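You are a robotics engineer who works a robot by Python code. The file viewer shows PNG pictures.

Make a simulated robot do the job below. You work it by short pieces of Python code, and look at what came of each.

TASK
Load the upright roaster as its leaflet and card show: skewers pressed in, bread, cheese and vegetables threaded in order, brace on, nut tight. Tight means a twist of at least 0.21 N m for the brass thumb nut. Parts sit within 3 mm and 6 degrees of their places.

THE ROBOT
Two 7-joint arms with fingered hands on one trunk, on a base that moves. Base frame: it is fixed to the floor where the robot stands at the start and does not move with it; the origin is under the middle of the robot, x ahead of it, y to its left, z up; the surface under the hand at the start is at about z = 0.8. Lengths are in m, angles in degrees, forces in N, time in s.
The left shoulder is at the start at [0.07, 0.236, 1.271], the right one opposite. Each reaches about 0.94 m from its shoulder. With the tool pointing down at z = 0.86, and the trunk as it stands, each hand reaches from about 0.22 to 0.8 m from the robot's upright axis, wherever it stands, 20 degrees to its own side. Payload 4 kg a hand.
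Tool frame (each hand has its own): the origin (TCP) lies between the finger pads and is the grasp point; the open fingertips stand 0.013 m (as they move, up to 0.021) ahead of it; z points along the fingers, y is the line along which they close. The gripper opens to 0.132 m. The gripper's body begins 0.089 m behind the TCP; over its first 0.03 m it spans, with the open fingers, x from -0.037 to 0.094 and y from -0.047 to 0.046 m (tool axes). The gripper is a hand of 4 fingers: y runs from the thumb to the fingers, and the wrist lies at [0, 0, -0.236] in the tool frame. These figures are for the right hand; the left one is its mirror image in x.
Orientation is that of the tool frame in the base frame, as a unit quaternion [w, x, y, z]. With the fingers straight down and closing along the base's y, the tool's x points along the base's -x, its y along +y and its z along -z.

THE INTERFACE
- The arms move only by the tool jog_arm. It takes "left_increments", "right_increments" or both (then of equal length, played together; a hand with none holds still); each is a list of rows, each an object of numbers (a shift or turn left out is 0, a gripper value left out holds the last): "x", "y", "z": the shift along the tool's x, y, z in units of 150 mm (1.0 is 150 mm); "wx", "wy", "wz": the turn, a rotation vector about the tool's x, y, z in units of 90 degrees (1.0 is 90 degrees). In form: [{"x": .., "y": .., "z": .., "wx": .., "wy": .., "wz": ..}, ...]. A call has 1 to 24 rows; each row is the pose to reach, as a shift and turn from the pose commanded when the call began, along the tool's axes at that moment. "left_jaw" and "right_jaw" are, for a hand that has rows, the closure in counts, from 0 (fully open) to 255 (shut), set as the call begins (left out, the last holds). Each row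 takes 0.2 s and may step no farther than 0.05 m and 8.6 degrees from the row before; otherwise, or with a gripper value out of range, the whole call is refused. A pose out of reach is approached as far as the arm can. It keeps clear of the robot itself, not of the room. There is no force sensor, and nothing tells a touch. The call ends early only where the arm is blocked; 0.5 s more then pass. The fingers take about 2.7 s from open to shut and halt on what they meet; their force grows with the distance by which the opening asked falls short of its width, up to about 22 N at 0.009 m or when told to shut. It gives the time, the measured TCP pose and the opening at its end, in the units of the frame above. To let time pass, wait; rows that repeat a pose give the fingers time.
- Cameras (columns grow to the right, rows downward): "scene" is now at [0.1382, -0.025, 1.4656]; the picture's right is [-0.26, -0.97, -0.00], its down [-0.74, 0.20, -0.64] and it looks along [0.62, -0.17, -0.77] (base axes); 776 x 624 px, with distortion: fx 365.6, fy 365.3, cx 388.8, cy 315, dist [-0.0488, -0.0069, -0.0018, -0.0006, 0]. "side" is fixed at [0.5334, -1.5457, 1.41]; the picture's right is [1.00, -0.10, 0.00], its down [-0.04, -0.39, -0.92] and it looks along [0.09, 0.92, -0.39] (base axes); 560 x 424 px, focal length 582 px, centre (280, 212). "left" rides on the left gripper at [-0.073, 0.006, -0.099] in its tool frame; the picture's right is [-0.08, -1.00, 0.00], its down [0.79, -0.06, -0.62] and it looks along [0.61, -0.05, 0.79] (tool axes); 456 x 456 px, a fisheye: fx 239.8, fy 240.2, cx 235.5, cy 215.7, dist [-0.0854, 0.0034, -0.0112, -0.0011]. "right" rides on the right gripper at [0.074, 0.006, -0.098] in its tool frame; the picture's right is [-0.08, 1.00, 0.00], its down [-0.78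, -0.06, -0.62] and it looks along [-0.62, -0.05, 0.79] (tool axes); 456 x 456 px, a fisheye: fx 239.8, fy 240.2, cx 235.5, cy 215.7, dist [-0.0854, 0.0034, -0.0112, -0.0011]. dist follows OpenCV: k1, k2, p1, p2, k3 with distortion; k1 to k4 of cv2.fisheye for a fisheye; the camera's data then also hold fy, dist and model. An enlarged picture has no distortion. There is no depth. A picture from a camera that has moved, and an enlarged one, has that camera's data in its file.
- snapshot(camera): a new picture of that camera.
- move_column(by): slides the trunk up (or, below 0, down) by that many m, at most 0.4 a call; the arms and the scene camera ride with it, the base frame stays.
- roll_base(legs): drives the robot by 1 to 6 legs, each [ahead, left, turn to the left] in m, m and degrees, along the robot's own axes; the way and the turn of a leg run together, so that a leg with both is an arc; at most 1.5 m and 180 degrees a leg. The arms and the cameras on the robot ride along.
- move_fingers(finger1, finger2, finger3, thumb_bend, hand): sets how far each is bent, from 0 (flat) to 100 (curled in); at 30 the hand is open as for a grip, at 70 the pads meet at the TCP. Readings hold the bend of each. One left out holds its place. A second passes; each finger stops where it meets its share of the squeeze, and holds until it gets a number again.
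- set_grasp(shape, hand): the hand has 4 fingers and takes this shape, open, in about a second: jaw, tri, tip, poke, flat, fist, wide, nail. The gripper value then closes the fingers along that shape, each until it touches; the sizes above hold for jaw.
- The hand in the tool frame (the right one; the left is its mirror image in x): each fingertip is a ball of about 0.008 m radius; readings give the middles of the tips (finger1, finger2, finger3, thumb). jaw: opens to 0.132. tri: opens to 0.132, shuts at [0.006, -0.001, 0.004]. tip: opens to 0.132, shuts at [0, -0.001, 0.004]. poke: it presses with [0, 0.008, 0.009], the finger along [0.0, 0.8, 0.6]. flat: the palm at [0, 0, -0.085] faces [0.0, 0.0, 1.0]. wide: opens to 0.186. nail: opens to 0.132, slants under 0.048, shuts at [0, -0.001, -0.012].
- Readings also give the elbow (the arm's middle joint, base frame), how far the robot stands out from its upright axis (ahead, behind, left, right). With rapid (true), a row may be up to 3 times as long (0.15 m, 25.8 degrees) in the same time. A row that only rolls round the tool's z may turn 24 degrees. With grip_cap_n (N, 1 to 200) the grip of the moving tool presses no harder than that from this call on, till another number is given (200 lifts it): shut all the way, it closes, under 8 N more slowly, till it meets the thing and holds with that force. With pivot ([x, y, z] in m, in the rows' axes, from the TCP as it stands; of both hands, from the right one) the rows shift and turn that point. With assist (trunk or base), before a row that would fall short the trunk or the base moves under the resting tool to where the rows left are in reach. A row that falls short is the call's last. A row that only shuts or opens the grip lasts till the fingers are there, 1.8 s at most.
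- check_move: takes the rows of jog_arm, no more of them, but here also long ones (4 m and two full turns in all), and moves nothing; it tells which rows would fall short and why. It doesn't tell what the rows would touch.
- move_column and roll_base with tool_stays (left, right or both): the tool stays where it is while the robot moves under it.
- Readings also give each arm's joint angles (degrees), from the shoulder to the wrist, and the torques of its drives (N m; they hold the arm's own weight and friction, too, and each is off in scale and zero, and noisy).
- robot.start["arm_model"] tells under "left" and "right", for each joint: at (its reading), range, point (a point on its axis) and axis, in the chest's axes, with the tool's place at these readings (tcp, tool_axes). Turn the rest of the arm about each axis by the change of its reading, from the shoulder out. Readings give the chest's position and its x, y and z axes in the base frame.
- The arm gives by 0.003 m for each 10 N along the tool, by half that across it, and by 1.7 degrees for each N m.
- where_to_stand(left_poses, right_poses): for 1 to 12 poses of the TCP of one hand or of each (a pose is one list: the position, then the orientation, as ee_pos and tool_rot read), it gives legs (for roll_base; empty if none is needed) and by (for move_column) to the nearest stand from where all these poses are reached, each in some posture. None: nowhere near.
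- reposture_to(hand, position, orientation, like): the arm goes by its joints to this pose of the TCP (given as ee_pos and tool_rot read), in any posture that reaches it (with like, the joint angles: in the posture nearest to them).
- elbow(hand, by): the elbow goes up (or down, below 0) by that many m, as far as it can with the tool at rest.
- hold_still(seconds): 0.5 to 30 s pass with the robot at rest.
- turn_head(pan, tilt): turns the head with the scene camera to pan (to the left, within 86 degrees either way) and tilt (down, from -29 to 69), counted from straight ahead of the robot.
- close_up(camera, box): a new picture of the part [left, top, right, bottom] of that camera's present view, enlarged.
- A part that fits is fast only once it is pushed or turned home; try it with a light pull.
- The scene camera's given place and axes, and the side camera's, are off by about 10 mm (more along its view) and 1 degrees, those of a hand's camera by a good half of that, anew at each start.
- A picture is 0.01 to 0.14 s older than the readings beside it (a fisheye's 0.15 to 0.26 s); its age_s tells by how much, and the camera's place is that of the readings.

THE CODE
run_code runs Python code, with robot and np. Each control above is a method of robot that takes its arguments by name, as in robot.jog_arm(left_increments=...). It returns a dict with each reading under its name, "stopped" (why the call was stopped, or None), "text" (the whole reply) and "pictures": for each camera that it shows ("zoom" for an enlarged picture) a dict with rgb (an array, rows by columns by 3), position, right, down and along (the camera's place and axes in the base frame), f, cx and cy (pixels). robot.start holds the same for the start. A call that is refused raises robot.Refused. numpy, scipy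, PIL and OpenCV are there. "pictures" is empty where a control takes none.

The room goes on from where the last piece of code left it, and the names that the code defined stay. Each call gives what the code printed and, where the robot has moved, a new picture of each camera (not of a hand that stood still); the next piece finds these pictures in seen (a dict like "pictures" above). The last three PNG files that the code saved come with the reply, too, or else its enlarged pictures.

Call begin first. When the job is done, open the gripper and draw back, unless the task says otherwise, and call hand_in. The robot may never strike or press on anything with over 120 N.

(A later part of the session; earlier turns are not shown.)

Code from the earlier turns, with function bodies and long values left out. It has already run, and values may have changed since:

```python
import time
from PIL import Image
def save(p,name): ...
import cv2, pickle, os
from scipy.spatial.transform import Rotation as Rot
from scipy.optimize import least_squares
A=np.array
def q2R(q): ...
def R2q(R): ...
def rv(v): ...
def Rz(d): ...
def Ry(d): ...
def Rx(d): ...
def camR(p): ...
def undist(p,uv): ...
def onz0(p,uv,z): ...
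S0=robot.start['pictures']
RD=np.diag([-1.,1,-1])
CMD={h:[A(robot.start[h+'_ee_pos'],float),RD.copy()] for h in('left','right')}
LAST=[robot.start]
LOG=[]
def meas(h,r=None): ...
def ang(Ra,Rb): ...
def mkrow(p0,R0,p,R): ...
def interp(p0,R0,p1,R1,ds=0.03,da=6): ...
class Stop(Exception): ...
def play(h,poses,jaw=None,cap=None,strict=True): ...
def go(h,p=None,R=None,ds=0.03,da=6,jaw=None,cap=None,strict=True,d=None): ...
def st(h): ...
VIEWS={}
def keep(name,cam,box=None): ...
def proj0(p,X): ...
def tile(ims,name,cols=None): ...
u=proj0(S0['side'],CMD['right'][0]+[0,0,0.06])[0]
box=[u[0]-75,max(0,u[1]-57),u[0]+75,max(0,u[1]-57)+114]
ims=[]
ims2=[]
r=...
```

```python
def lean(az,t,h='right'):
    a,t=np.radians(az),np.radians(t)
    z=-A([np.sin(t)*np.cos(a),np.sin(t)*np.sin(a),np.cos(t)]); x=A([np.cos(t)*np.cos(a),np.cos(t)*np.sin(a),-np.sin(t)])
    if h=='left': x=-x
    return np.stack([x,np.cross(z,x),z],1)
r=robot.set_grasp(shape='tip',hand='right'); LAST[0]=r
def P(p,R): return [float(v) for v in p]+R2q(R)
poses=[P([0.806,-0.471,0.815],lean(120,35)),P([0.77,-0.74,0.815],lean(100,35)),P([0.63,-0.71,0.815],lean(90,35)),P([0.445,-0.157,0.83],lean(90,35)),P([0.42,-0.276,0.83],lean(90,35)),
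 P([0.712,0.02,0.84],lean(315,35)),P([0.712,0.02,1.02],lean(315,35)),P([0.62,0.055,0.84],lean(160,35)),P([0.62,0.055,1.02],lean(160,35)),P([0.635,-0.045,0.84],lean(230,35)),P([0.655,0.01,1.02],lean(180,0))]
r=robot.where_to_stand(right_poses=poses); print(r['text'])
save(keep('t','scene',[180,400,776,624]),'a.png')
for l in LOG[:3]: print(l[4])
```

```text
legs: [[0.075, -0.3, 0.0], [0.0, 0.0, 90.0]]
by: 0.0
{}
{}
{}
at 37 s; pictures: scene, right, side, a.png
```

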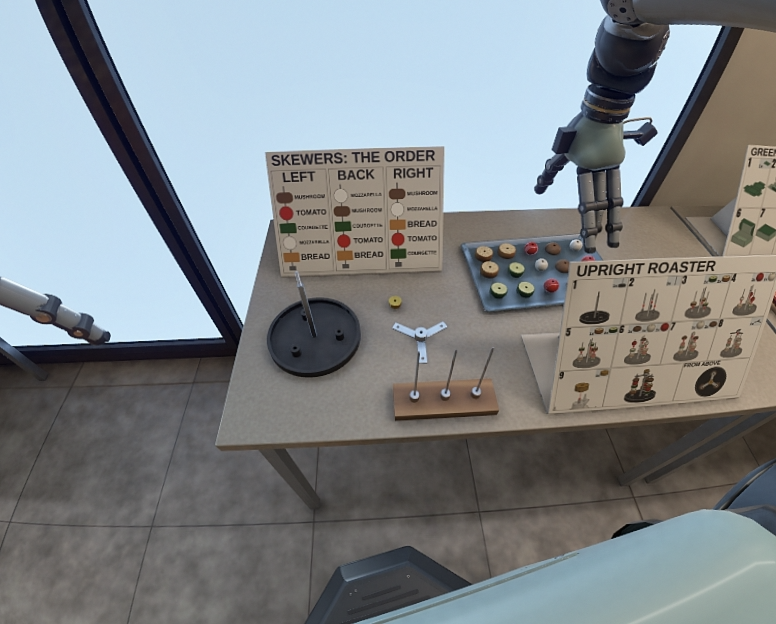

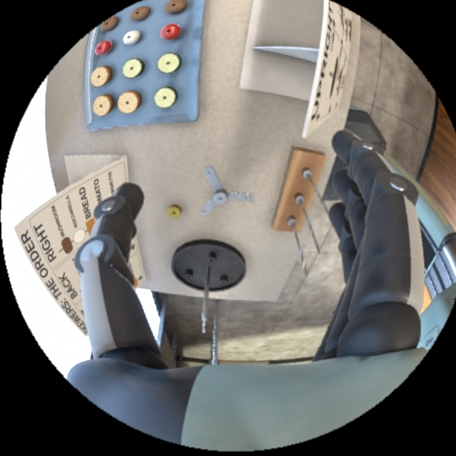

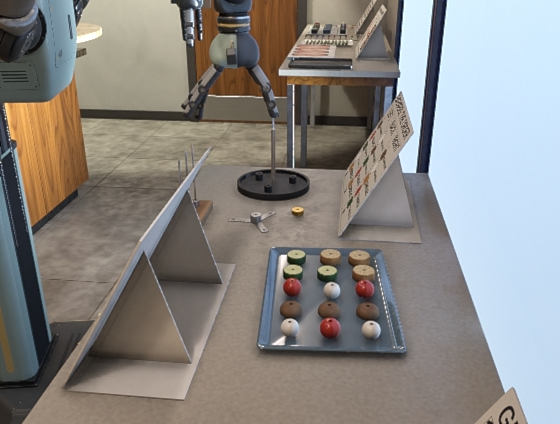

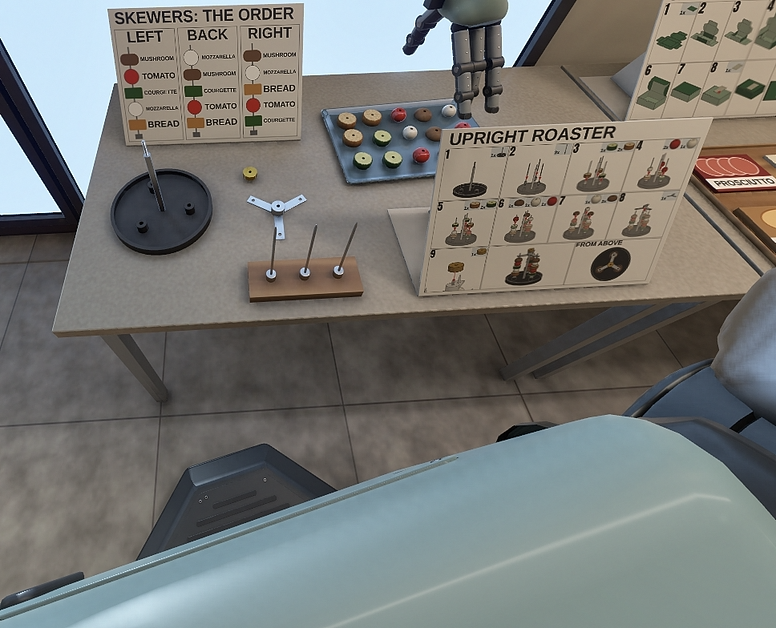

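```python
AM=robot.start['arm_model']
def fk(h,q):
    m=AM[h]; R=np.eye(3); t=np.zeros(3); pts=[];axs=[]
    for i in range(7):
        a=A(m['axis'][i]); a=a/np.linalg.norm(a); p=A(m['point'][i])
        pts.append(R@p+t); axs.append(R@a)
        Ri=rv(a*np.radians(q[i]-m['at'][i])); t=R@(p-Ri@p)+t; R=R@Ri
    T=A(m['tool_axes']).T; u,s,vt=np.linalg.svd(T)
    return R@A(m['tcp'])+t,R@(u@vt),A(pts),A(axs)
r=LAST[0]
Cp=A(r['chest position']); CR=A(r['chest axes']).T
p,R,pts,_=fk('right',r['right_joint angles']); print(CR@p+Cp,r['right_ee_pos'],ang(CR@R,q2R(r['right_tool_rot'])),CR@pts[3]+Cp,r['right_elbow'])
def ik(h,p,R,chest,q0,yaw=0,it=60):
    lim=A(AM[h]['range']); q=A(q0,float); Y=Rz(yaw); pt=Y.T@(A(p)-chest); Rt=Y.T@R
    mid=lim.mean(1); hw=(lim[:,1]-lim[:,0])/2
    for k in range(it):
        pp,RR,pts,axs=fk(h,q)
        e=np.r_[pt-pp,0.3*Rot.from_matrix(Rt@RR.T).as_rotvec()]
        J=np.vstack([np.cross(axs,pp-pts).T,0.3*axs.T])
        Ji=J.T@np.linalg.inv(J@J.T+1e-5*np.eye(6))
        u=(q-mid)/hw; g=-u**7*0.25*(k<it-8)
        dq=Ji@e+(np.eye(7)-Ji@J)@g; s=np.abs(dq).max()
        if s>0.3: dq*=0.3/s
        q=np.clip(q+np.degrees(dq),lim[:,0],lim[:,1])
    pp,RR,pts,axs=fk(h,q); err=np.linalg.norm(pt-pp)+0.3*np.radians(ang(Rt,RR))
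    return q,err,np.min(np.minimum(q-lim[:,0],lim[:,1]-q)),pts@Y.T+chest
qs=AM['right']['at']
tests=[('B1',[0.806,-0.471,0.815],120),('B5',[0.77,-0.74,0.815],100),('F5',[0.63,-0.71,0.815],90),('F1',[0.67,-0.46,0.815],120),('rack1',[0.445,-0.157,0.83],90),('rack1',[0.445,-0.157,0.83],180),('rack3',[0.42,-0.276,0.83],180),
('back',[0.712,0.02,0.84],315),('backU',[0.712,0.02,1.02],315),('backU',[0.712,0.02,1.02],295),('left',[0.62,0.055,0.84],170),('leftU',[0.62,0.055,1.02],170),('rightU',[0.635,-0.045,1.02],230)]
for chest in [A([0.12,-0.1,1.27]),A([0.12,-0.1,1.44]),A([0.15,-0.25,1.40])]:
    print(chest)
    for n,p,az in tests:
        q,e,m,pts=ik('right',p,lean(az,35),chest,qs); print(' ',n,az,q.round(0),round(e,4),round(m,1),pts[3].round(2))
```

```text
[ 0.5458 -0.4204  1.1337] [0.5491, -0.4221, 1.1306] 0.33378287653128713 [ 0.2482 -0.4411  1.4891] [0.2463, -0.4457, 1.4916]
[ 0.12 -0.1   1.27]
  B1 120 [-66. 147.  34.  75. -54. -11. 120.] 0.3328 0.0 [ 0.47 -0.51  1.37]
  B5 100 [-66. 147.  11.  54. -39.  11. 121.] 0.3229 0.0 [ 0.47 -0.52  1.36]
  F5 90 [-66. 144.  11.  81. -47.  -3. 136.] 0.1512 0.0 [ 0.46 -0.53  1.36]
  F1 120 [-66. 147.  32. 101. -60. -24. 137.] 0.2112 0.0 [ 0.47 -0.51  1.37]
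  rack1 90 [-66. 147.  62. 127. -84.  -2. 172.] 0.3677 0.0 [ 0.47 -0.5   1.38]
  rack1 180 [-66. 147.  30. 144. -84. -60. 172.] 0.6004 0.0 [ 0.47 -0.51  1.37]
  rack3 180 [-66. 147.  16. 144.   6. -92.  55.] 0.4047 0.0 [ 0.47 -0.52  1.36]
  back 315 [-66. 147.  44.  71. -16.  49. -44.] 0.5598 0.0 [ 0.47 -0.5   1.37]
  backU 315 [-66. 147.  49.  70. -25.  60. -41.] 0.4368 0.0 [ 0.47 -0.5   1.38]
  backU 295 [-66. 147.  56.  77. -28.  46. -25.] 0.3592 0.0 [ 0.47 -0.5   1.38]
  left 170 [-66. 147.  60. 122. -84. -36. 172.] 0.8201 0.0 [ 0.47 -0.5   1.38]
  leftU 170 [-66. 147.  75. 118. -84. -15. 152.] 0.636 0.0 [ 0.47 -0.5   1.39]
  rightU 230 [-66. 147.  67. 119. -42. -14.  42.] 0.1275 0.0 [ 0.47 -0.5   1.39]
[ 0.12 -0.1   1.44]
  B1 120 [-66. 147.  28.  73. -42. -19. 128.] 0.5963 0.0 [ 0.47 -0.51  1.54]
  B5 100 [-66. 147.  10.  54. -29.   2. 130.] 0.6005 0.0 [ 0.47 -0.52  1.53]
  F5 90 [-66. 147.   8.  74. -35.  -8. 145.] 0.4781 0.0 [ 0.47 -0.52  1.53]
  F1 120 [-66. 147.  26.  94. -48. -32. 141.] 0.5127 0.0 [ 0.47 -0.51  1.54]
  rack1 90 [-66. 147.  52. 120. -84. -15. 172.] 0.529 0.0 [ 0.47 -0.5   1.55]
  rack1 180 [ -66.  147.   27.  144.    0. -115.   78.] 0.8402 0.0 [ 0.47 -0.51  1.54]
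  rack3 180 [ -66.  147.   17.  144.  -22. -115.   97.] 0.7624 0.0 [ 0.47 -0.51  1.53]
  back 315 [-66. 147.  38.  72.  -6.  39. -46.] 0.7395 0.0 [ 0.47 -0.51  1.54]
  backU 315 [-66. 147.  44.  71. -16.  49. -44.] 0.5506 0.0 [ 0.47 -0.5   1.54]
  backU 295 [-66. 147.  46.  79. -13.  36. -26.] 0.4945 0.0 [ 0.47 -0.5   1.55]
  left 170 [-66. 147.  49. 120. -84. -52. 172.] 0.9648 0.0 [ 0.47 -0.5   1.55]
  leftU 170 [-66. 147.  61. 122. -84. -35. 172.] 0.8134 0.0 [ 0.47 -0.5   1.55]
  rightU 230 [-66. 147.  46. 116. -17. -28.  32.] 0.3255 0.0 [ 0.47 -0.5   1.55]
[ 0.15 -0.25  1.4 ]
  B1 120 [-66. 147.  39.  83. -58. -21. 144.] 0.6112 0.0 [ 0.5  -0.66  1.5 ]
  B5 100 [-66. 147.  21.  70. -44.  -6. 138.] 0.4751 0.0 [ 0.5  -0.66  1.5 ]
  F5 90 [-66. 147.  20.  90. -51. -14. 160.] 0.3895 0.0 [ 0.5  -0.66  1.5 ]
  F1 120 [-66. 147.  39. 103. -67. -31. 165.] 0.5667 0.0 [ 0.5  -0.66  1.5 ]
  rack1 90 [-66. 147.  61. 123. -84.  -8. 172.] 0.5985 0.0 [ 0.5  -0.65  1.51]
  rack1 180 [-66. 147.  32. 144. -84. -58. 172.] 0.7914 0.0 [ 0.5  -0.66  1.5 ]
  rack3 180 [  42.  -20.  147.  136.   84. -115. -172.] 1.1027 0.0 [ 0.42 -0.38  1.14]
  back 315 [-66. 147.  46.  78. -10.  30. -37.] 0.8184 0.0 [ 0.5  -0.65  1.51]
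  backU 315 [-66. 147.  53.  76. -19.  42. -34.] 0.6643 0.0 [ 0.5  -0.65  1.51]
  backU 295 [-66. 147.  56.  83. -17.  27. -16.] 0.6168 0.0 [ 0.5  -0.65  1.51]
  left 170 [-66. 147.  56. 121. -84. -39. 172.] 1.0425 0.0 [ 0.5  -0.65  1.51]
  leftU 170 [-66. 147.  69. 120. -84. -24. 172.] 0.9366 0.0 [ 0.5  -0.65  1.52]
  rightU 230 [-66. 147.  62. 118. -38. -35.  55.] 0.5265 0.0 [ 0.5  -0.65  1.51]
at 37 s; pictures: none, as the robot has not moved
```

```python
def ik(h,p,R,chest,q0,yaw=0,w=0.003):
    lim=A(AM[h]['range']); Y=Rz(yaw); pt=Y.T@(A(p)-chest); Rt=Y.T@R
    mid=lim.mean(1); hw=(lim[:,1]-lim[:,0])/2
    def f(q):
        pp,RR,pts,axs=fk(h,q)
        return np.r_[pp-pt,0.3*Rot.from_matrix(RR@Rt.T).as_rotvec(),w*((q-mid)/hw)**5]
    def J(q):
        pp,RR,pts,axs=fk(h,q)
        return np.vstack([np.vstack([np.cross(axs,pp-pts).T,0.3*axs.T])*np.pi/180,np.diag(w*5*((q-mid)/hw)**4/hw)])
    s=least_squares(f,np.clip(q0,lim[:,0]+1,lim[:,1]-1),J,bounds=(lim[:,0],lim[:,1]),max_nfev=60)
    q=s.x; pp,RR,pts,axs=fk(h,q)
    return q,np.linalg.norm(s.fun[:6]),np.min(np.minimum(q-lim[:,0],lim[:,1]-q)),pts@Y.T+chest
for chest in [A([0.0,0,1.27]),A([0.12,-0.1,1.27]),A([0.12,-0.1,1.44]),A([0.12,-0.25,1.40])]:
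    print(chest)
    for n,p,az in tests:
        q,e,m,pts=ik('right',p,lean(az,35),chest,[30,90,-10,90,-50,0,60]); print(' ',n,az,q.round(0),round(e,4),round(m,1),pts[3].round(2))
```

```text
[0.   0.   1.27]
  B1 120 [ 64.  12. -30.  10.   0. -53. -22.] 0.0196 8.4 [ 0.39 -0.29  1.14]
  B5 100 [ 61.  30. -21.  10.   0. -48. -22.] 0.0954 8.2 [ 0.35 -0.4   1.15]
  F5 90 [ 57.  31. -21.  14.   0. -61. -13.] 0.0008 11.7 [ 0.34 -0.4   1.13]
  F1 120 [ 39.  34. -31.  66. -48. -75.  30.] 0.0 36.0 [ 0.27 -0.42  1.06]
  rack1 90 [  18.   19.  -48.  101.    0. -115.   40.] 0.0717 0.0 [ 0.19 -0.32  0.96]
  rack1 180 [  4.  37. -34. 129. -49. -79.   6.] 0.0 15.2 [ 0.11 -0.43  0.99]
  rack3 180 [-14.  60. -19. 134. -35. -59.   1.] 0.0 10.3 [ 0.05 -0.53  1.09]
  back 315 [  79.   -8. -147.   16.  -17.   76.  -53.] 0.0717 0.0 [ 0.4  -0.17  1.18]
  backU 315 [  89.   -8. -147.   10.    7.   95.  -24.] 0.0444 0.0 [ 0.41 -0.17  1.24]
  backU 295 [  90.   -7. -146.   11.   -0.   88.  -15.] 0.0069 0.9 [ 0.41 -0.17  1.25]
  left 170 [ 43.   2. -57.  77. -46. -83.  20.] 0.0 24.5 [ 0.32 -0.22  1.03]
  leftU 170 [  45.   -3.  -51.   94.   10. -108.  -41.] 0.0 7.5 [ 0.33 -0.19  1.04]
  rightU 230 [ 94.  37. -94.  98. -53.  -4.  11.] 0.0 30.8 [ 0.36 -0.42  1.29]
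[ 0.12 -0.1   1.27]
  B1 120 [ 43.  26. -35.  64. -50. -81.  37.] 0.0 33.7 [ 0.42 -0.47  1.06]
  B5 100 [ 55.  39. -42.  34. -43. -60.  32.] 0.0 31.6 [ 0.43 -0.53  1.13]
  F5 90 [  81.   55. -114.   72.  -72.  -29.  112.] 0.0002 12.4 [ 0.4  -0.6   1.23]
  F1 120 [ 13.  32. -28. 102.   0. -97.  -4.] 0.0 18.4 [ 0.28 -0.51  0.99]
  rack1 90 [  12.   17.  -62.  110.    0. -115.   57.] 0.114 0.0 [ 0.27 -0.41  0.94]
  rack1 180 [  26.   35.  -83.  135.  -28. -100.   22.] 0.0 9.2 [ 0.32 -0.51  1.  ]
  rack3 180 [ 15.  51. -65. 144. -74. -90.  58.] 0.0021 0.0 [ 0.26 -0.59  1.04]
  back 315 [  79.  -18. -147.   19.  -20.   75.  -47.] 0.0088 0.0 [ 0.5  -0.21  1.18]
  backU 315 [ 103.  -12. -136.   40.  -31.   77.  -47.] 0.0001 10.7 [ 0.52 -0.24  1.32]
  backU 295 [  99.    1. -110.   54.  -55.   48.  -47.] 0.0 23.9 [ 0.53 -0.31  1.32]
  left 170 [ 37.  -6. -77.  85.   3. -97.  -8.] 0.0 17.5 [ 0.4  -0.27  1.  ]
  leftU 170 [  43.  -12.  -63.   97.    0. -115.  -18.] 0.0129 0.0 [ 0.43 -0.24  1.04]
  rightU 230 [ 99.  27. -99. 117. -55. -17.  37.] 0.0 26.9 [ 0.51 -0.46  1.32]
[ 0.12 -0.1   1.44]
  B1 120 [ 43.  12. -46.  26.  -2. -55.   4.] 0.0 24.4 [ 0.44 -0.38  1.2 ]
  B5 100 [ 46.  24. -26.  10.   0. -42.  -6.] 0.0446 8.3 [ 0.44 -0.46  1.24]
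  F5 90 [ 33.  41. -47.  44. -38. -56.  56.] 0.0 41.8 [ 0.36 -0.54  1.22]
  F1 120 [ 37.  35. -69.  70. -42. -66.  63.] 0.0 42.0 [ 0.38 -0.51  1.21]
  rack1 90 [  15.    5.  -68.   80.    1. -113.   62.] 0.0001 2.1 [ 0.29 -0.33  1.11]
  rack1 180 [  21.   25. -107.  102.   69.  -67.  -50.] 0.0001 15.4 [ 0.29 -0.46  1.13]
  rack3 180 [-12.  42. -69. 113.  49. -47. -58.] 0.0 31.3 [ 0.14 -0.55  1.17]
  back 315 [  63.  -17. -147.   14.  -17.   60.  -53.] 0.0654 0.0 [ 0.47 -0.22  1.27]
  backU 315 [  80.  -18. -147.   19.  -20.   76.  -46.] 0.0063 0.0 [ 0.5  -0.21  1.36]
  backU 295 [  82.   -7. -116.   36.  -49.   46.  -57.] 0.0001 16.1 [ 0.52 -0.26  1.38]
  left 170 [ 35. -11. -88.  56.  -1. -72.   7.] 0.0 12.3 [ 0.38 -0.24  1.17]
  leftU 170 [ 38.  -6. -76.  86.   4. -98. -10.] 0.0 17.0 [ 0.4  -0.27  1.18]
  rightU 230 [ 58.  28. -80. 105. -51. -37.   2.] 0.0 33.4 [ 0.46 -0.47  1.27]
[ 0.12 -0.25  1.4 ]
  B1 120 [ 47.   5. -58.  34. -18. -69.  29.] 0.0 27.9 [ 0.45 -0.49  1.18]
  B5 100 [ 41.  21. -35.  33.  -5. -66.  10.] 0.0 30.5 [ 0.43 -0.59  1.17]
  F5 90 [ 22.  32. -28.  68. -50. -85.  65.] 0.0 30.2 [ 0.33 -0.66  1.13]
  F1 120 [ 32.  19. -55.  72. -49. -87.  63.] 0.0 28.2 [ 0.38 -0.57  1.12]
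  rack1 90 [  21.  -19.  -72.   57.    5. -114.   63.] 0.0001 0.8 [ 0.31 -0.35  1.11]
  rack1 180 [  36.    5. -101.   95.  -38.  -90.   49.] 0.0 25.0 [ 0.39 -0.48  1.12]
  rack3 180 [  41.   19. -110.  111.  -49.  -91.   68.] 0.0 24.5 [ 0.4  -0.57  1.14]
  back 315 [  69.  -23. -147.   22.   -8.   52.  -36.] 0.1031 0.0 [ 0.47 -0.33  1.26]
  backU 315 [  87.  -23. -146.   29.    1.   65.  -19.] 0.056 0.0 [ 0.5  -0.33  1.36]
  backU 295 [  86.  -23. -142.   31.   -6.   56.   -9.] 0.0203 0.0 [ 0.5  -0.33  1.36]
  left 170 [ 37. -23. -86.  48.  -2. -70.   7.] 0.0576 0.0 [ 0.37 -0.32  1.16]
  leftU 170 [ 42. -23. -76.  68.  -2. -93.  -3.] 0.0392 0.0 [ 0.4  -0.32  1.18]
  rightU 230 [ 71.   3. -89.  89. -54. -36.  19.] 0.0 26.4 [ 0.52 -0.47  1.29]
at 37 s; pictures: none, as the robot has not moved
```

```python
def best(h,p,R,chest,yaw=0):
    out=[]
    seeds=[[-8,124,12,110,-78,32,30],[90,40,-95,90,-50,0,30],[100,0,-120,50,-30,70,0]] if h=='right' else [[126,9,-107,96,-75,35,-93],[90,40,-95,90,-50,0,-30],[-8,124,12,110,-78,32,-30]]
    for s in seeds:
        q,e,m,pts=ik(h,p,R,chest,s,yaw); out.append((e>0.001,-m,q,e,pts))
    out.sort(key=lambda o:(o[0],o[1])); o=out[0]; return o[2],o[3],-o[1],o[4]
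T2=[('B1',[0.806,-0.471,0.815],180),('B5',[0.77,-0.74,0.815],180),('F5',[0.63,-0.71,0.815],180),('F1U',[0.67,-0.46,1.05],180),('rack1',[0.445,-0.157,0.93],180),('rack3',[0.42,-0.276,0.98],180),
('back',[0.712,0.02,0.92],190),('backU',[0.712,0.02,1.04],190),('leftU',[0.62,0.055,1.04],130),('rightU',[0.635,-0.045,1.04],250)]
t0=time.time()
for chest,yaw in [(A([0.0,0,1.27]),0),(A([0.12,-0.1,1.27]),0),(A([0.18,-0.12,1.30]),0),(A([0.18,-0.12,1.38]),0),(A([0.15,-0.18,1.33]),10)]:
    print(chest,yaw)
    for n,p,az in T2:
        q,e,m,pts=best('right',p,lean(az,0),chest,yaw); print(' ',n,az,q.round(0),round(e,4),round(m,1),pts[3].round(2))
print(time.time()-t0)
```

```text
[0.   0.   1.27] 0
  B1 180 [  79.   18. -147.   13.  -38.   46.   31.] 0.0934 0.0 [ 0.39 -0.33  1.18]
  B5 180 [  76.   35. -147.    9.  -26.   46.   22.] 0.1586 0.0 [ 0.34 -0.42  1.17]
  F5 180 [  75.   38. -147.   10.  -35.   54.   13.] 0.0616 0.0 [ 0.33 -0.44  1.17]
  F1U 180 [ 107.   23. -147.   28.  -79.   51.    3.] 0.002 0.0 [ 0.39 -0.35  1.34]
  rack1 180 [ 109.   34. -120.  118.  -66.    5.   82.] 0.0 18.3 [ 0.36 -0.4   1.36]
  rack3 180 [-46. 133.  36. 127. -59.  12.  70.] 0.0 13.8 [ 0.26 -0.47  1.43]
  back 190 [  93.  -20. -147.   25.  -55.   51.   51.] 0.0243 0.0 [ 0.39 -0.1   1.26]
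  backU 190 [ 107.  -19. -147.   30.  -60.   60.   50.] 0.0243 0.0 [ 0.38 -0.1   1.34]
  leftU 130 [ 113.  -14. -129.   51.  -68.   45.  117.] 0.0001 8.6 [ 0.38 -0.12  1.38]
  rightU 250 [ 115.   -0. -127.   62.  -68.   39.   -8.] 0.0 16.2 [ 0.39 -0.21  1.4 ]
[ 0.12 -0.1   1.27] 0
  B1 180 [  82.   15. -137.   22.  -59.   40.   22.] 0.0003 10.2 [ 0.52 -0.4   1.2 ]
  B5 180 [  77.   33. -147.   12.  -40.   53.   14.] 0.0436 0.0 [ 0.47 -0.51  1.18]
  F5 180 [  82.   60. -110.   53.  -66.   13.   -4.] 0.0 18.4 [ 0.38 -0.62  1.23]
  F1U 180 [ 128.   46. -133.   93.  -74.   25.   41.] 0.0 9.7 [ 0.4  -0.56  1.41]
  rack1 180 [ 110.   15. -116.  133.  -62.    1.  114.] 0.0 10.9 [ 0.51 -0.4   1.37]
  rack3 180 [-66. 139.  67. 144. -72.   8. 100.] 0.0219 0.0 [ 0.45 -0.54  1.38]
  back 190 [  99.  -23. -128.   42.  -65.   35.   61.] 0.001 0.0 [ 0.5  -0.17  1.3 ]
  backU 190 [ 115.  -23. -131.   49.  -63.   50.   65.] 0.0003 0.3 [ 0.48 -0.18  1.38]
  leftU 130 [ 117.  -18. -114.   69.  -68.   36.  138.] 0.0001 5.3 [ 0.48 -0.2   1.41]
  rightU 250 [ 120.   -2. -118.   86.  -63.   32.   18.] 0.0 20.7 [ 0.49 -0.29  1.43]
[ 0.18 -0.12  1.3 ] 0
  B1 180 [  81.   33. -111.   53.  -64.    9.   24.] 0.0 19.5 [ 0.55 -0.52  1.24]
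  B5 180 [  74.   34. -147.   13.  -41.   54.   13.] 0.0052 0.0 [ 0.52 -0.53  1.19]
  F5 180 [  74.   71. -102.   71.  -63.    4.    1.] 0.0 21.3 [ 0.38 -0.67  1.26]
  F1U 180 [-43. 133.  33. 110. -62.  22.  53.] 0.0 13.5 [ 0.44 -0.59  1.47]
  rack1 180 [ 104.    6. -116.  137.  -63.   -7.  126.] 0.0001 6.9 [ 0.59 -0.36  1.38]
  rack3 180 [-66. 147.  58. 144. -62.   4. 105.] 0.0566 0.0 [ 0.53 -0.52  1.41]
  back 190 [  95.  -19. -116.   56.  -69.   19.   67.] 0.0001 4.2 [ 0.57 -0.21  1.31]
  backU 190 [ 113.  -18. -118.   64.  -67.   35.   73.] 0.0001 5.1 [ 0.55 -0.22  1.41]
  leftU 130 [ 114.  -18. -109.   78.  -69.   28.  148.] 0.0001 5.2 [ 0.54 -0.22  1.42]
  rightU 250 [ 118.   -3. -114.   96.  -62.   26.   29.] 0.0 20.2 [ 0.56 -0.31  1.45]
[ 0.18 -0.12  1.38] 0
  B1 180 [  69.   24. -105.   32.  -61.    8.   13.] 0.0 22.5 [ 0.55 -0.47  1.26]
  B5 180 [  51.   30.   22.   10.   -0.  -66. -126.] 0.0173 8.4 [ 0.5  -0.54  1.22]
  F5 180 [ 58.  64. -92.  59. -56.   4.  -3.] 0.0 27.9 [ 0.4  -0.65  1.28]
  F1U 180 [ 112.   55. -125.  107.  -71.    8.   49.] 0.0 12.8 [ 0.45 -0.62  1.45]
  rack1 180 [  90.    6. -121.  128.  -65.  -19.  118.] 0.0 15.5 [ 0.59 -0.36  1.36]
  rack3 180 [  79.   35. -106.  144.  -84.  -21.  109.] 0.0187 0.0 [ 0.54 -0.53  1.32]
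  back 190 [  82.  -22. -114.   42.  -70.   10.   57.] 0.0002 1.4 [ 0.55 -0.2   1.32]
  backU 190 [ 101.  -18. -117.   59.  -68.   24.   70.] 0.0001 4.8 [ 0.56 -0.22  1.43]
  leftU 130 [ 101.  -19. -110.   75.  -70.   16.  144.] 0.0001 4.3 [ 0.56 -0.21  1.43]
  rightU 250 [ 106.   -4. -115.   93.  -63.   15.   27.] 0.0 19.4 [ 0.58 -0.3   1.47]
[ 0.15 -0.18  1.33] 10
  B1 180 [  76.   39. -107.   55.  -63.    6.   29.] 0.0 21.3 [ 0.56 -0.54  1.25]
  B5 180 [  71.   45. -126.   21.  -53.   37.    4.] 0.0001 19.1 [ 0.54 -0.58  1.23]
  F5 180 [ 56.  80. -89.  79. -58.   0.   9.] 0.0 26.4 [ 0.39 -0.72  1.28]
  F1U 180 [-40. 129.  26. 114. -59.  18.  62.] 0.0 17.5 [ 0.47 -0.62  1.49]
  rack1 180 [  99.    7. -118.  129.  -63.   -9.  128.] 0.0 14.6 [ 0.6  -0.35  1.37]
  rack3 180 [-66. 147.  51. 144. -56.  -2. 112.] 0.0469 0.0 [ 0.57 -0.51  1.44]
  back 190 [  90.  -20. -122.   40.  -68.   24.   65.] 0.0002 3.3 [ 0.54 -0.2   1.31]
  backU 190 [ 107.  -17. -124.   53.  -67.   36.   72.] 0.0001 6.0 [ 0.54 -0.22  1.41]
  leftU 130 [ 108.  -17. -113.   68.  -70.   27.  146.] 0.0001 6.1 [ 0.54 -0.22  1.42]
  rightU 250 [ 113.   -1. -117.   89.  -63.   23.   30.] 0.0 20.9 [ 0.57 -0.31  1.45]
3.8921890258789062
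at 37 s; pictures: none, as the robot has not moved
```

```python
TS=[([0.445,-0.157,0.92],180),([0.42,-0.276,0.92],180),([0.42,-0.276,1.0],180),([0.712,0.02,0.92],190),([0.712,0.02,1.0],190),([0.62,0.055,1.0],130),([0.635,-0.045,1.0],250)]
TF=[([0.806,-0.471,0.815],180),([0.77,-0.74,0.815],180),([0.63,-0.71,0.815],180),([0.67,-0.46,1.03],180),([0.712,0.02,0.92],190),([0.712,0.02,1.04],190),([0.62,0.055,1.04],130),([0.635,-0.045,1.04],250)]
def score(T,chest,yaw):
    o=[]
    for p,az in T:
        q,e,m,pts=ik('right',p,lean(az,0),chest,[90,20,-110,70,-60,20,30],yaw); o.append(round(m if e<0.001 else -e*1000))
    return o
res=[]
for x in [0.05,0.09,0.13]:
  for y in [-0.04,0.02,0.08]:
    for yaw in [0,10,20]:
      for z in [1.27,1.33]:
        o=score(TS,A([x,y,z]),yaw); res.append((min(o),x,y,z,yaw,o))
for r_ in sorted(res,reverse=True)[:8]: print(r_)
res=[]
for x in [0.14,0.18,0.22]:
  for y in [-0.24,-0.18,-0.12]:
    for yaw in [0,10,20,30]:
      for z in [1.27,1.33]:
        o=score(TF,A([x,y,z]),yaw); res.append((min(o),x,y,z,yaw,o))
for r_ in sorted(res,reverse=True)[:14]: print(r_)
```

```text
(8, 0.05, 0.02, 1.27, 0, [16, 12, 8, 10, 10, 18, 18])
(7, 0.05, 0.08, 1.33, 0, [17, 13, 7, 16, 16, 18, 18])
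(7, 0.05, 0.02, 1.33, 0, [18, 14, 10, 7, 10, 18, 19])
(3, 0.09, 0.08, 1.33, 0, [13, 12, 3, 18, 18, 19, 19])
(3, 0.09, 0.02, 1.33, 0, [14, 10, 3, 17, 17, 19, 19])
(3, 0.05, 0.08, 1.33, 20, [7, 10, 3, 18, 15, 16, 14])
(3, 0.05, 0.08, 1.27, 0, [15, 8, 3, 16, 15, 18, 18])
(1, 0.09, 0.08, 1.33, 10, [6, 8, 1, 18, 17, 18, 17])
(13, 0.14, -0.18, 1.33, 30, [24, 31, 46, 20, 19, 18, 13, 19])
(12, 0.14, -0.12, 1.33, 30, [25, 16, 48, 25, 19, 17, 12, 17])
(7, 0.22, -0.12, 1.27, 0, [19, 18, 18, 8, 8, 8, 7, 22])
(7, 0.22, -0.18, 1.33, 10, [22, 24, 33, 7, 10, 11, 8, 22])
(7, 0.18, -0.18, 1.33, 30, [25, 37, 42, 13, 19, 19, 7, 20])
(7, 0.18, -0.18, 1.33, 10, [22, 23, 28, 9, 7, 9, 7, 22])
(6, 0.22, -0.12, 1.33, 0, [21, 17, 25, 10, 7, 8, 6, 20])
(6, 0.18, -0.18, 1.27, 10, [19, 18, 20, 6, 9, 9, 7, 22])
(6, 0.14, -0.24, 1.33, 20, [22, 24, 35, 6, 6, 9, 9, 20])
(5, 0.18, -0.12, 1.33, 30, [27, 30, 45, 18, 19, 18, 5, 18])
(5, 0.18, -0.12, 1.33, 10, [22, 12, 29, 5, 18, 19, 16, 22])
(4, 0.22, -0.18, 1.27, 10, [19, 19, 31, 4, 11, 11, 8, 23])
(4, 0.18, -0.12, 1.27, 30, [19, 27, 36, 17, 19, 17, 4, 17])
(4, 0.18, -0.24, 1.33, 20, [22, 26, 44, 4, 12, 13, 10, 21])
at 37 s; pictures: none, as the robot has not moved
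```

```python
def sync(r=None):
    if r is not None: LAST[0]=r
    for h in('left','right'): CMD[h]=list(meas(h))
r=robot.roll_base(legs=[[0.06,0.02,0]]); print(r['stopped'],r['robot x, y, heading'])
r=robot.move_column(by=0.03); print(r['stopped'],r['chest position'])
r=robot.turn_head(pan=-10,tilt=55); sync(r); st('right'); st('left'); print(r['text'])
```

```text
None [0.0567, 0.0191, -0.2]
None [0.0621, 0.0189, 1.3006]
right t 41.1 meas [ 0.607  -0.4016  1.16  ] err mm [0. 0. 0.] deg [0. 0. 0.] gap 0.1316 q [-33.6, 141.4, 23.7, 89.0, -67.4, 40.8, -56.3] elb [0.3077, -0.4225, 1.5192] tau [16.15, 10.38, 3.51, -3.23, -0.4, 0.04, 0.28]
left t 41.1 meas [0.492  0.3139 1.2073] err mm [0. 0. 0.] deg [0. 0. 0.] gap 0.1316 q [154.7, 47.4, -132.9, 118.5, -81.1, 39.1, -121.9] elb [0.2588, 0.4974, 1.5163] tau [14.63, -3.32, 8.01, -4.24, -0.05, -0.12, -0.01]
time_s: 41.1
left_ee_pos: [0.492, 0.3139, 1.2073]
left_tool_rot: [0.0, 0.001, 1.0, 0.001]
left_finger_gap: 0.1316
left_shape: jaw
left_bend: [30.0, 30.0, 30.0, 30.0]
left_fingertips: [[-0.0228, 0.0739, 0.0056], [0.0, 0.0737, 0.0049], [0.0234, 0.0747, 0.0054], [0.0001, -0.0762, 0.0039]]
left_joint angles: [154.7, 47.4, -132.9, 118.5, -81.1, 39.1, -121.9]
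left_joint torques: [14.63, -3.32, 8.01, -4.24, -0.05, -0.12, -0.01]
left_elbow: [0.2588, 0.4974, 1.5163]
right_ee_pos: [0.607, -0.4016, 1.16]
right_tool_rot: [0.0, -0.705, 0.709, -0.001]
right_finger_gap: 0.1316
right_shape: tip
right_bend: [2.0, 30.0, 0.0, 30.0]
right_fingertips: [[0.0237, 0.1017, -0.0124], [-0.0004, 0.0743, 0.0048], [-0.023, 0.1031, -0.012], [0.0, -0.0754, 0.0036]]
right_joint angles: [-33.6, 141.4, 23.7, 89.0, -67.4, 40.8, -56.3]
right_joint torques: [16.15, 10.38, 3.51, -3.23, -0.4, 0.04, 0.28]
right_elbow: [0.3077, -0.4225, 1.5192]
trunk travel left (down, up): [-0.78, 0.16]
robot x, y, heading: [0.0553, 0.0187, -0.0]
stands out: [0.638, 0.288, 0.557, 0.523]
chest position: [0.0622, 0.0194, 1.3013]
chest axes: [[1.0, -0.0019, -0.003], [0.0019, 1.0, 0.0002], [0.003, -0.0002, 1.0]]
head pan, tilt: [-10.0, 55.0]
at 41 s; pictures: scene, right, left, side
```

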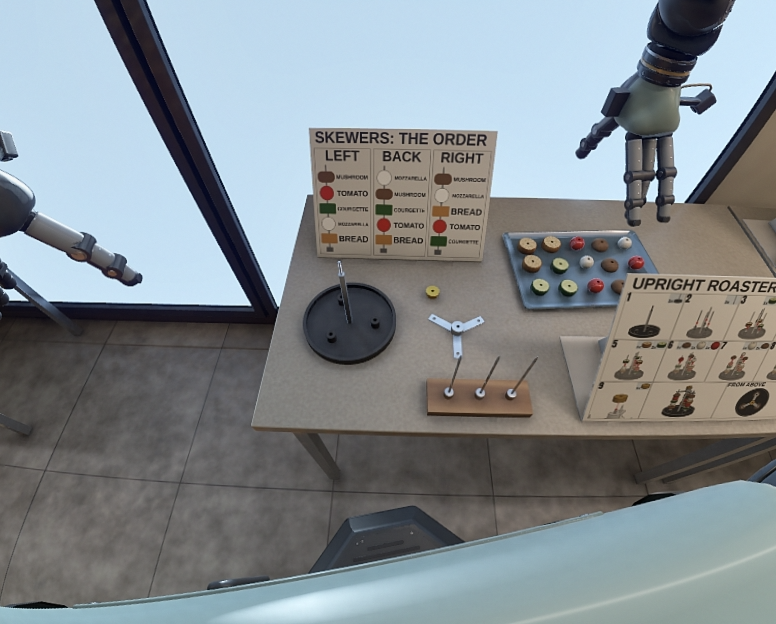

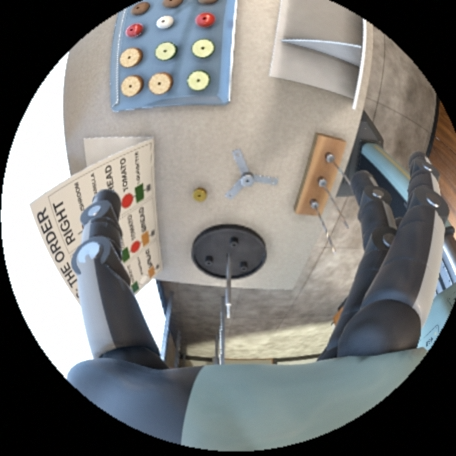

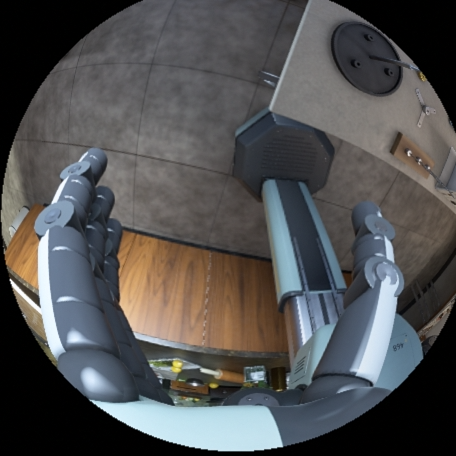

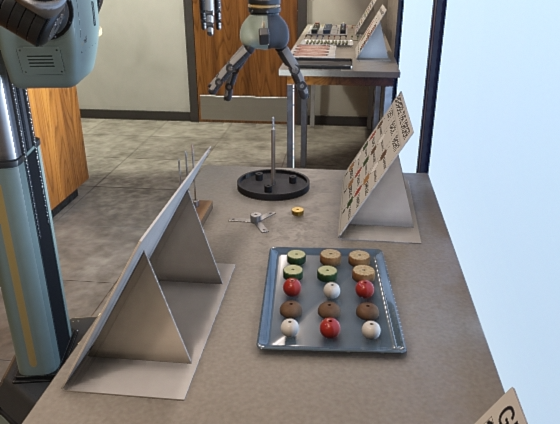

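```python
r=go('right',[0.58,-0.20,1.10],lean(200,0)); st('right')
CAMS={}
def cur(cam):
    r=robot.snapshot(camera=cam); CAMS[cam]=dict(r['pictures'][cam],cam=cam); return CAMS[cam]
def zoomat(cam,X,half=None,base=None):
    b=base or CAMS[cam]; u=proj0(b,X)[0]; H,W=b['rgb'].shape[:2]
    hw=half or W/12; hh=hw*H/W
    box=[u[0]-hw,u[1]-hh,u[0]+hw,u[1]+hh]
    sx=max(0,-box[0])-max(0,box[2]-W); sy=max(0,-box[1])-max(0,box[3]-H)
    return keep('t',cam,[box[0]+sx,box[1]+sy,box[2]+sx,box[3]+sy])
b=cur('right'); print({k:v for k,v in b.items() if k!='rgb'})
t0=time.time()
zs=[zoomat('right',X) for X in ([0.7098,-0.1917,0.81],[0.598,-0.221,0.81],[0.655,0.012,0.81],[0.806,-0.471,0.82])]
print(time.time()-t0)
for z in zs: print({k:v for k,v in z.items() if k!='rgb'})
tile(zs,'a.png',2)
pm,Rm=meas('right'); print(Rm.T@(b['position']-pm), Rm.T@camR(b))
```

```text
right t 44.5 meas [ 0.5794 -0.1997  1.1003] err mm [-0.6  0.3  0.3] deg [0.05 0.36 0.04] gap 0.1316 q [-48.1, 146.1, 50.4, 106.5, -67.5, 28.7, 46.2] elb [0.3672, -0.3898, 1.4886] tau [17.97, 4.54, 4.22, -2.21, -0.52, 0.15, 0.3]
{'position': array([ 0.5076, -0.2204,  1.1981]), 'right': array([-0.2677,  0.9635, -0.002 ]), 'down': array([0.7604, 0.2125, 0.6136]), 'along': array([ 0.5917,  0.1628, -0.7896]), 'f': 239.8, 'cx': 235.5, 'cy': 215.7, 'fy': 240.2, 'dist': array([-0.0854,  0.0034, -0.0112, -0.0011]), 'model': 'fisheye', 'age_s': 0.234, 'cam': 'right'}
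3.6129543781280518
{'position': array([ 0.5076, -0.2204,  1.1981]), 'right': array([-0.2677,  0.9635, -0.002 ]), 'down': array([0.7604, 0.2125, 0.6136]), 'along': array([ 0.5917,  0.1628, -0.7896]), 'f': 1336.6, 'cx': 315.8, 'cy': 481.9, 'age_s': 0.234, 'cam': 'right'}
{'position': array([ 0.5076, -0.2204,  1.1981]), 'right': array([-0.2677,  0.9635, -0.002 ]), 'down': array([0.7604, 0.2125, 0.6136]), 'along': array([ 0.5917,  0.1628, -0.7896]), 'f': 1049.8, 'cx': 306.5, 'cy': 752.5, 'age_s': 0.234, 'cam': 'right'}
{'position': array([ 0.5076, -0.2204,  1.1981]), 'right': array([-0.2677,  0.9635, -0.002 ]), 'down': array([0.7604, 0.2125, 0.6136]), 'along': array([ 0.5917,  0.1628, -0.7896]), 'f': 1045.4, 'cx': -252.4, 'cy': 438.9, 'age_s': 0.234, 'cam': 'right'}
{'position': array([ 0.5076, -0.2204,  1.1981]), 'right': array([-0.2677,  0.9635, -0.002 ]), 'down': array([0.7604, 0.2125, 0.6136]), 'along': array([ 0.5917,  0.1628, -0.7896]), 'f': 719.7, 'cx': 813.6, 'cy': 346.9, 'age_s': 0.234, 'cam': 'right'}
[ 0.0751  0.0054 -0.0974] [[-0.0786 -0.7838 -0.616 ]
 [ 0.9969 -0.059  -0.0522]
 [ 0.0045 -0.6182  0.786 ]]
at 45 s; pictures: scene, right, side, a.png
```

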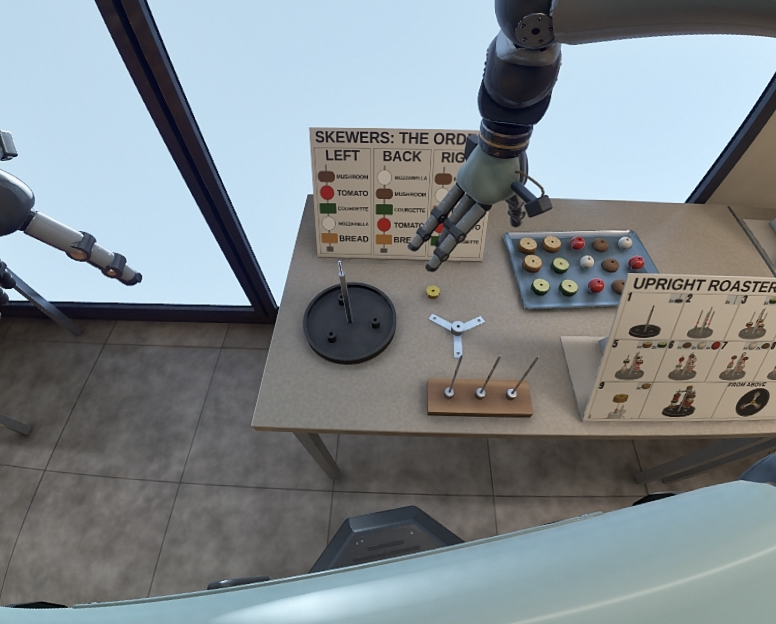

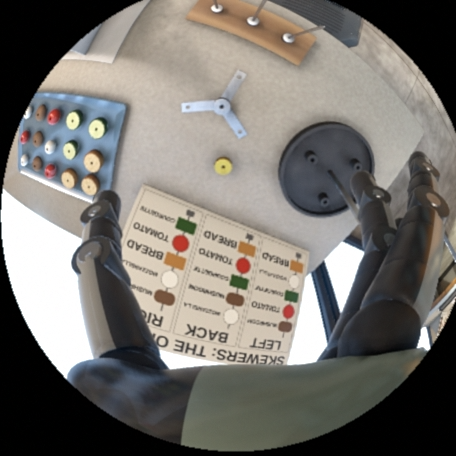

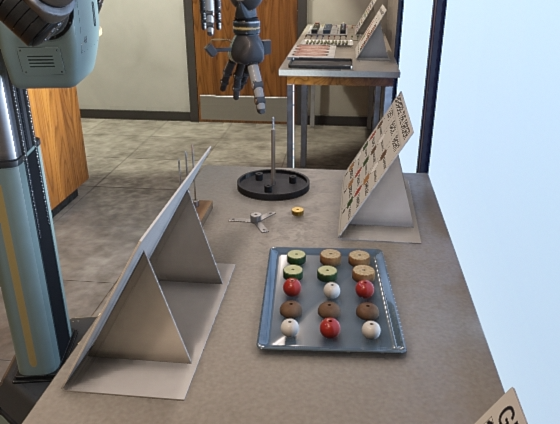

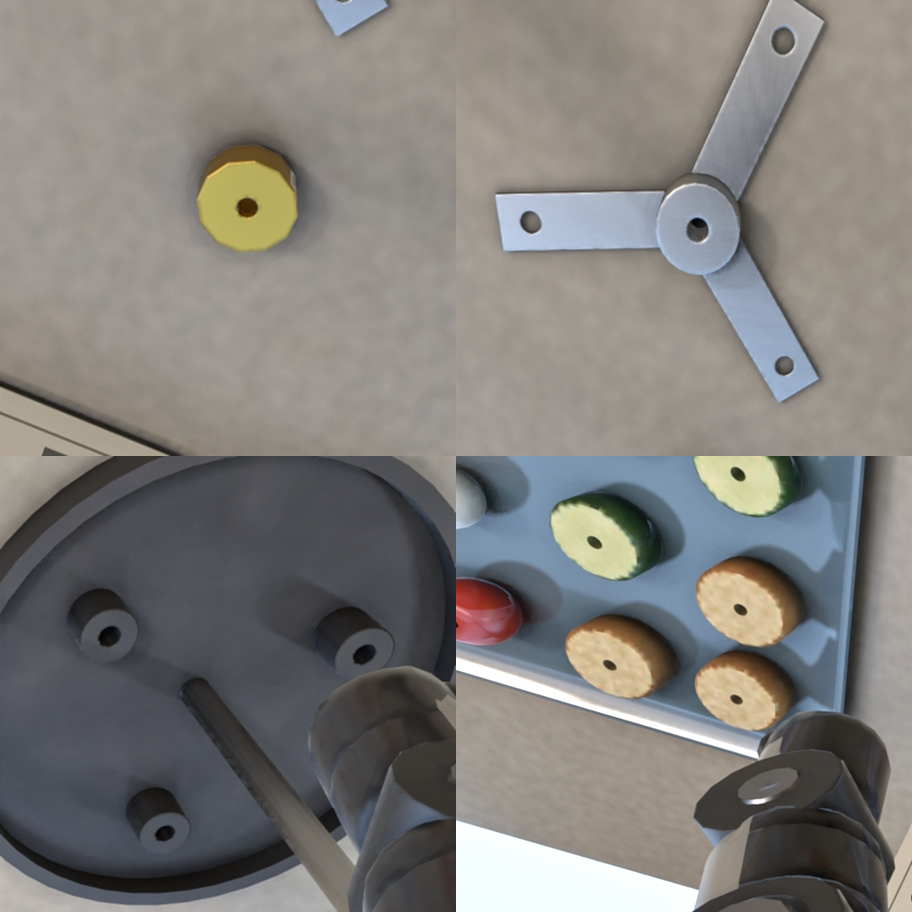

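```python
FE={'nut':A([0.7098,-0.1917,0.812]),'hub':A([0.598,-0.221,0.818]),'roast':A([0.655,0.012,0.82]),'tray':A([0.74,-0.485,0.82]),'rack':A([0.433,-0.217,0.83])}
SHOTS=[]
def inview(b,X,maxang=62):
    c=(X-A(b['position']))@camR(b); a=np.degrees(np.arccos(c[2]/np.linalg.norm(c)))
    if a>maxang: return False
    u=proj0(b,X)[0]; H,W=b['rgb'].shape[:2]
    return 15<u[0]<W-15 and 15<u[1]<(H-15 if b['cam'] in('scene','side') else 350)
def survey(cam,names=None,hand=None):
    b=cur(cam); zs=[]
    for n,X in FE.items():
        if names and n not in names: continue
        if inview(b,X):
            dist=np.linalg.norm(X-b['position']); need={'roast':0.075,'tray':0.09,'rack':0.08,'hub':0.03,'nut':0.025}.get(n,0.03)
            hw=max(b['rgb'].shape[1]/12,b['f']*need/dist)
            z=zoomat(cam,X,hw); z['feat']=n; zs.append(z)
    SHOTS.append(dict(cam=cam,base=b,zs=zs,read={k:v for k,v in LAST[0].items() if k!='pictures'}))
    return zs
survey('right'); survey('scene'); survey('side')
plan=[([0.60,-0.18,1.08],150,0),([0.62,-0.2,1.0],200,0),([0.66,-0.2,0.92],200,0),([0.65,-0.22,0.93],150,0),([0.65,-0.22,0.98],130,0),([0.65,-0.22,0.98],180,25),([0.65,-0.22,0.98],270,0),([0.64,-0.2,0.93],270,0),([0.66,-0.17,0.98],260,25),([0.63,-0.25,1.05],320,0)]
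for p,az,t in plan:
    R=lean(az,t); p0,R0=CMD['right']
    c=robot.check_move(right_increments=[mkrow(p0,R0,A(p),R)])
    print(p,az,t,c['text'][:200].replace('\n',' | '))
```

```text
[0.6, -0.18, 1.08] 150 0 every row is in reach | right fingertips at the last pose, as now bent (base frame): [[0.631, -0.08, 1.093], [0.637, -0.116, 1.076], [0.671, -0.102, 1.093], [0.562, -0.246, 1.077]]
[0.62, -0.2, 1.0] 200 0 every row is in reach | right fingertips at the last pose, as now bent (base frame): [[0.564, -0.112, 1.013], [0.595, -0.131, 0.996], [0.606, -0.096, 1.013], [0.646, -0.271, 0.997]]
[0.66, -0.2, 0.92] 200 0 right hand would fall short: row 1 (row 1: joint 1, 2 at its end (1 is at the shoulder); short by 0.097 m and 0.0 degrees; another posture of the arm reaches the last pose; with assist the robot looks
[0.65, -0.22, 0.93] 150 0 right hand would fall short: row 1 (row 1: joint 1, 2 at its end (1 is at the shoulder); short by 0.064 m and 16.0 degrees; another posture of the arm reaches the last pose; with assist the robot look
[0.65, -0.22, 0.98] 130 0 right hand would fall short: row 1 (row 1: joint 1, 2 at its end (1 is at the shoulder); short by 0.03 m and 15.0 degrees; another posture of the arm reaches the last pose; with assist the robot looks
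[0.65, -0.22, 0.98] 180 25 every row is in reach | right fingertips at the last pose, as now bent (base frame): [[0.624, -0.118, 0.983], [0.652, -0.146, 0.977], [0.666, -0.117, 1.002], [0.652, -0.296, 0.978]]
[0.65, -0.22, 0.98] 270 0 right hand would fall short: row 1 (row 1: joint 1, 2 at its end (1 is at the shoulder); short by 0.03 m and 15.0 degrees; another posture of the arm reaches the last pose; with assist the robot looks
[0.64, -0.2, 0.93] 270 0 right hand would fall short: row 1 (row 1: joint 1, 2 at its end (1 is at the shoulder); short by 0.07 m and 26.0 degrees; another posture of the arm reaches the last pose; with assist the robot looks
[0.66, -0.17, 0.98] 260 25 every row is in reach | right fingertips at the last pose, as now bent (base frame): [[0.555, -0.178, 0.983], [0.588, -0.155, 0.977], [0.561, -0.137, 1.002], [0.735, -0.181, 0.978]]
[0.63, -0.25, 1.05] 320 0 every row is in reach | right fingertips at the last pose, as now bent (base frame): [[0.583, -0.343, 1.063], [0.583, -0.307, 1.046], [0.547, -0.314, 1.063], [0.679, -0.192, 1.047]]
at 45 s; pictures: scene, side, 079_zoom.png, 080_zoom.png, 081_zoom.png
```

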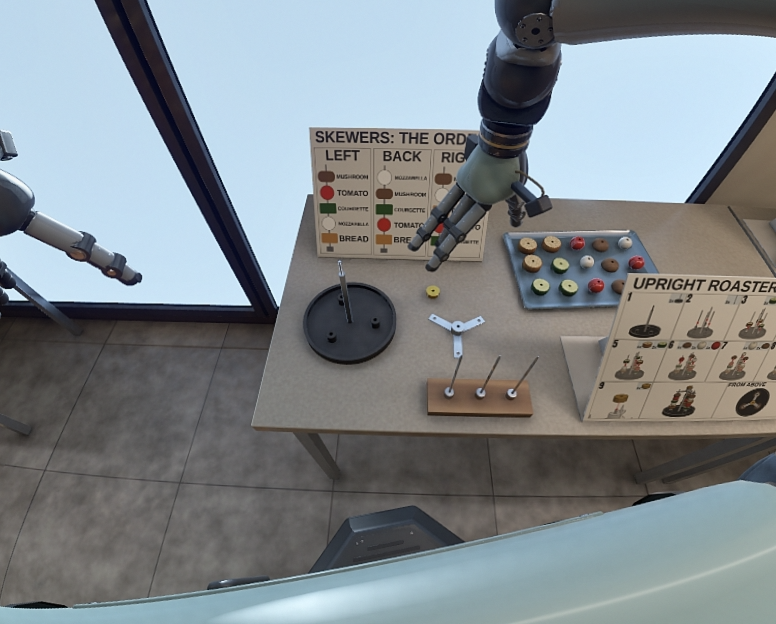

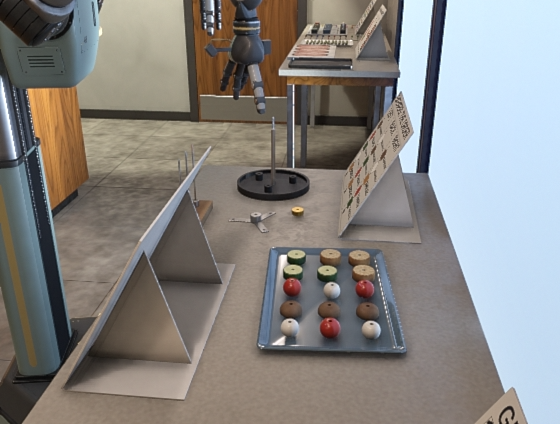

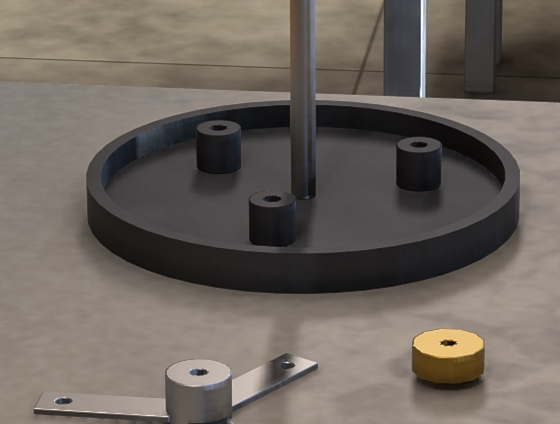

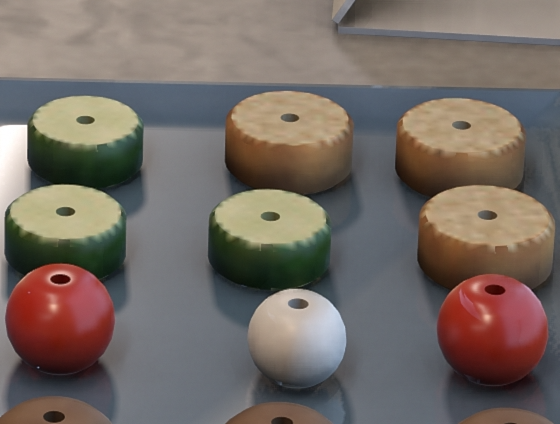

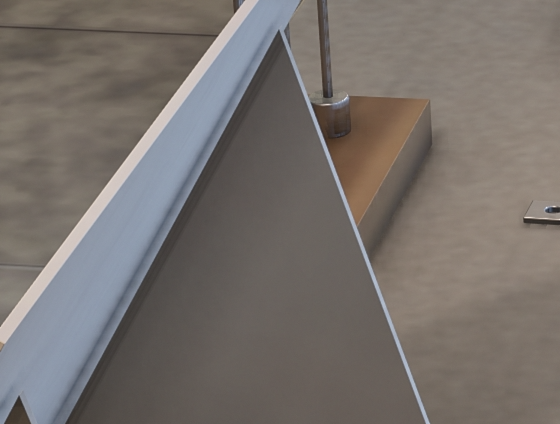

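```python
r=go('right',[0.58,-0.25,1.2],lean(200,0)); st('right')
chest=A(LAST[0]['chest position'])
q,e,m,pts=ik('right',[0.58,-0.25,1.2],lean(200,0),chest,[110,20,-120,80,-60,40,30]); print(q.round(0),e,m,pts[3])
r=robot.reposture_to(hand='right',position=[0.58,-0.25,1.2],orientation=R2q(lean(200,0)),like=[float(v) for v in q]); print(r['stopped']); LAST[0]=r; st('right')
for p,az,t in plan:
    R=lean(az,t); p0,R0=CMD['right']
    c=robot.check_move(right_increments=[mkrow(p0,R0,A(p),R)])
    print(p,az,t,c['text'][:100].replace('\n',' | '))
```

```text
right t 45.9 meas [ 0.5813 -0.2519  1.2024] err mm [ 1.3 -1.9  2.4] deg [0.05 0.36 0.04] gap 0.1316 q [-36.4, 144.6, 47.2, 99.5, -77.4, 39.6, 32.1] elb [0.3203, -0.4002, 1.5245] tau [15.64, 6.63, 3.9, -3.13, -0.4, 0.02, 0.32]
[ 145.   35. -136.  100.  -74.   40.   33.] 3.856418908414596e-05 9.734558614234516 [ 0.3191 -0.3915  1.5337]
None
right t 53.3 meas [ 0.5805 -0.2506  1.1998] err mm [ 0.5 -0.6 -0.2] deg [-0.11 -0.02  0.04] gap 0.1316 q [143.5, 35.7, -132.4, 100.2, -77.3, 39.1, 32.7] elb [0.3204, -0.4007, 1.5254] tau [15.69, -6.31, 4.09, -2.88, -0.43, 0.14, 0.32]
[0.6, -0.18, 1.08] 150 0 every row is in reach | right fingertips at the last pose, as now bent (base frame): [[0.631, -0.08, 1
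[0.62, -0.2, 1.0] 200 0 every row is in reach | right fingertips at the last pose, as now bent (base frame): [[0.564, -0.112, 
[0.66, -0.2, 0.92] 200 0 every row is in reach | right fingertips at the last pose, as now bent (base frame): [[0.604, -0.112, 
[0.65, -0.22, 0.93] 150 0 every row is in reach | right fingertips at the last pose, as now bent (base frame): [[0.681, -0.12, 0
[0.65, -0.22, 0.98] 130 0 every row is in reach | right fingertips at the last pose, as now bent (base frame): [[0.713, -0.137, 
[0.65, -0.22, 0.98] 180 25 every row is in reach | right fingertips at the last pose, as now bent (base frame): [[0.624, -0.118, 
[0.65, -0.22, 0.98] 270 0 every row is in reach | right fingertips at the last pose, as now bent (base frame): [[0.548, -0.243, 
[0.64, -0.2, 0.93] 270 0 every row is in reach | right fingertips at the last pose, as now bent (base frame): [[0.538, -0.223, 
[0.66, -0.17, 0.98] 260 25 every row is in reach | right fingertips at the last pose, as now bent (base frame): [[0.555, -0.178, 
[0.63, -0.25, 1.05] 320 0 every row is in reach | right fingertips at the last pose, as now bent (base frame): [[0.582, -0.343,
at 53 s; pictures: scene, right, side
```

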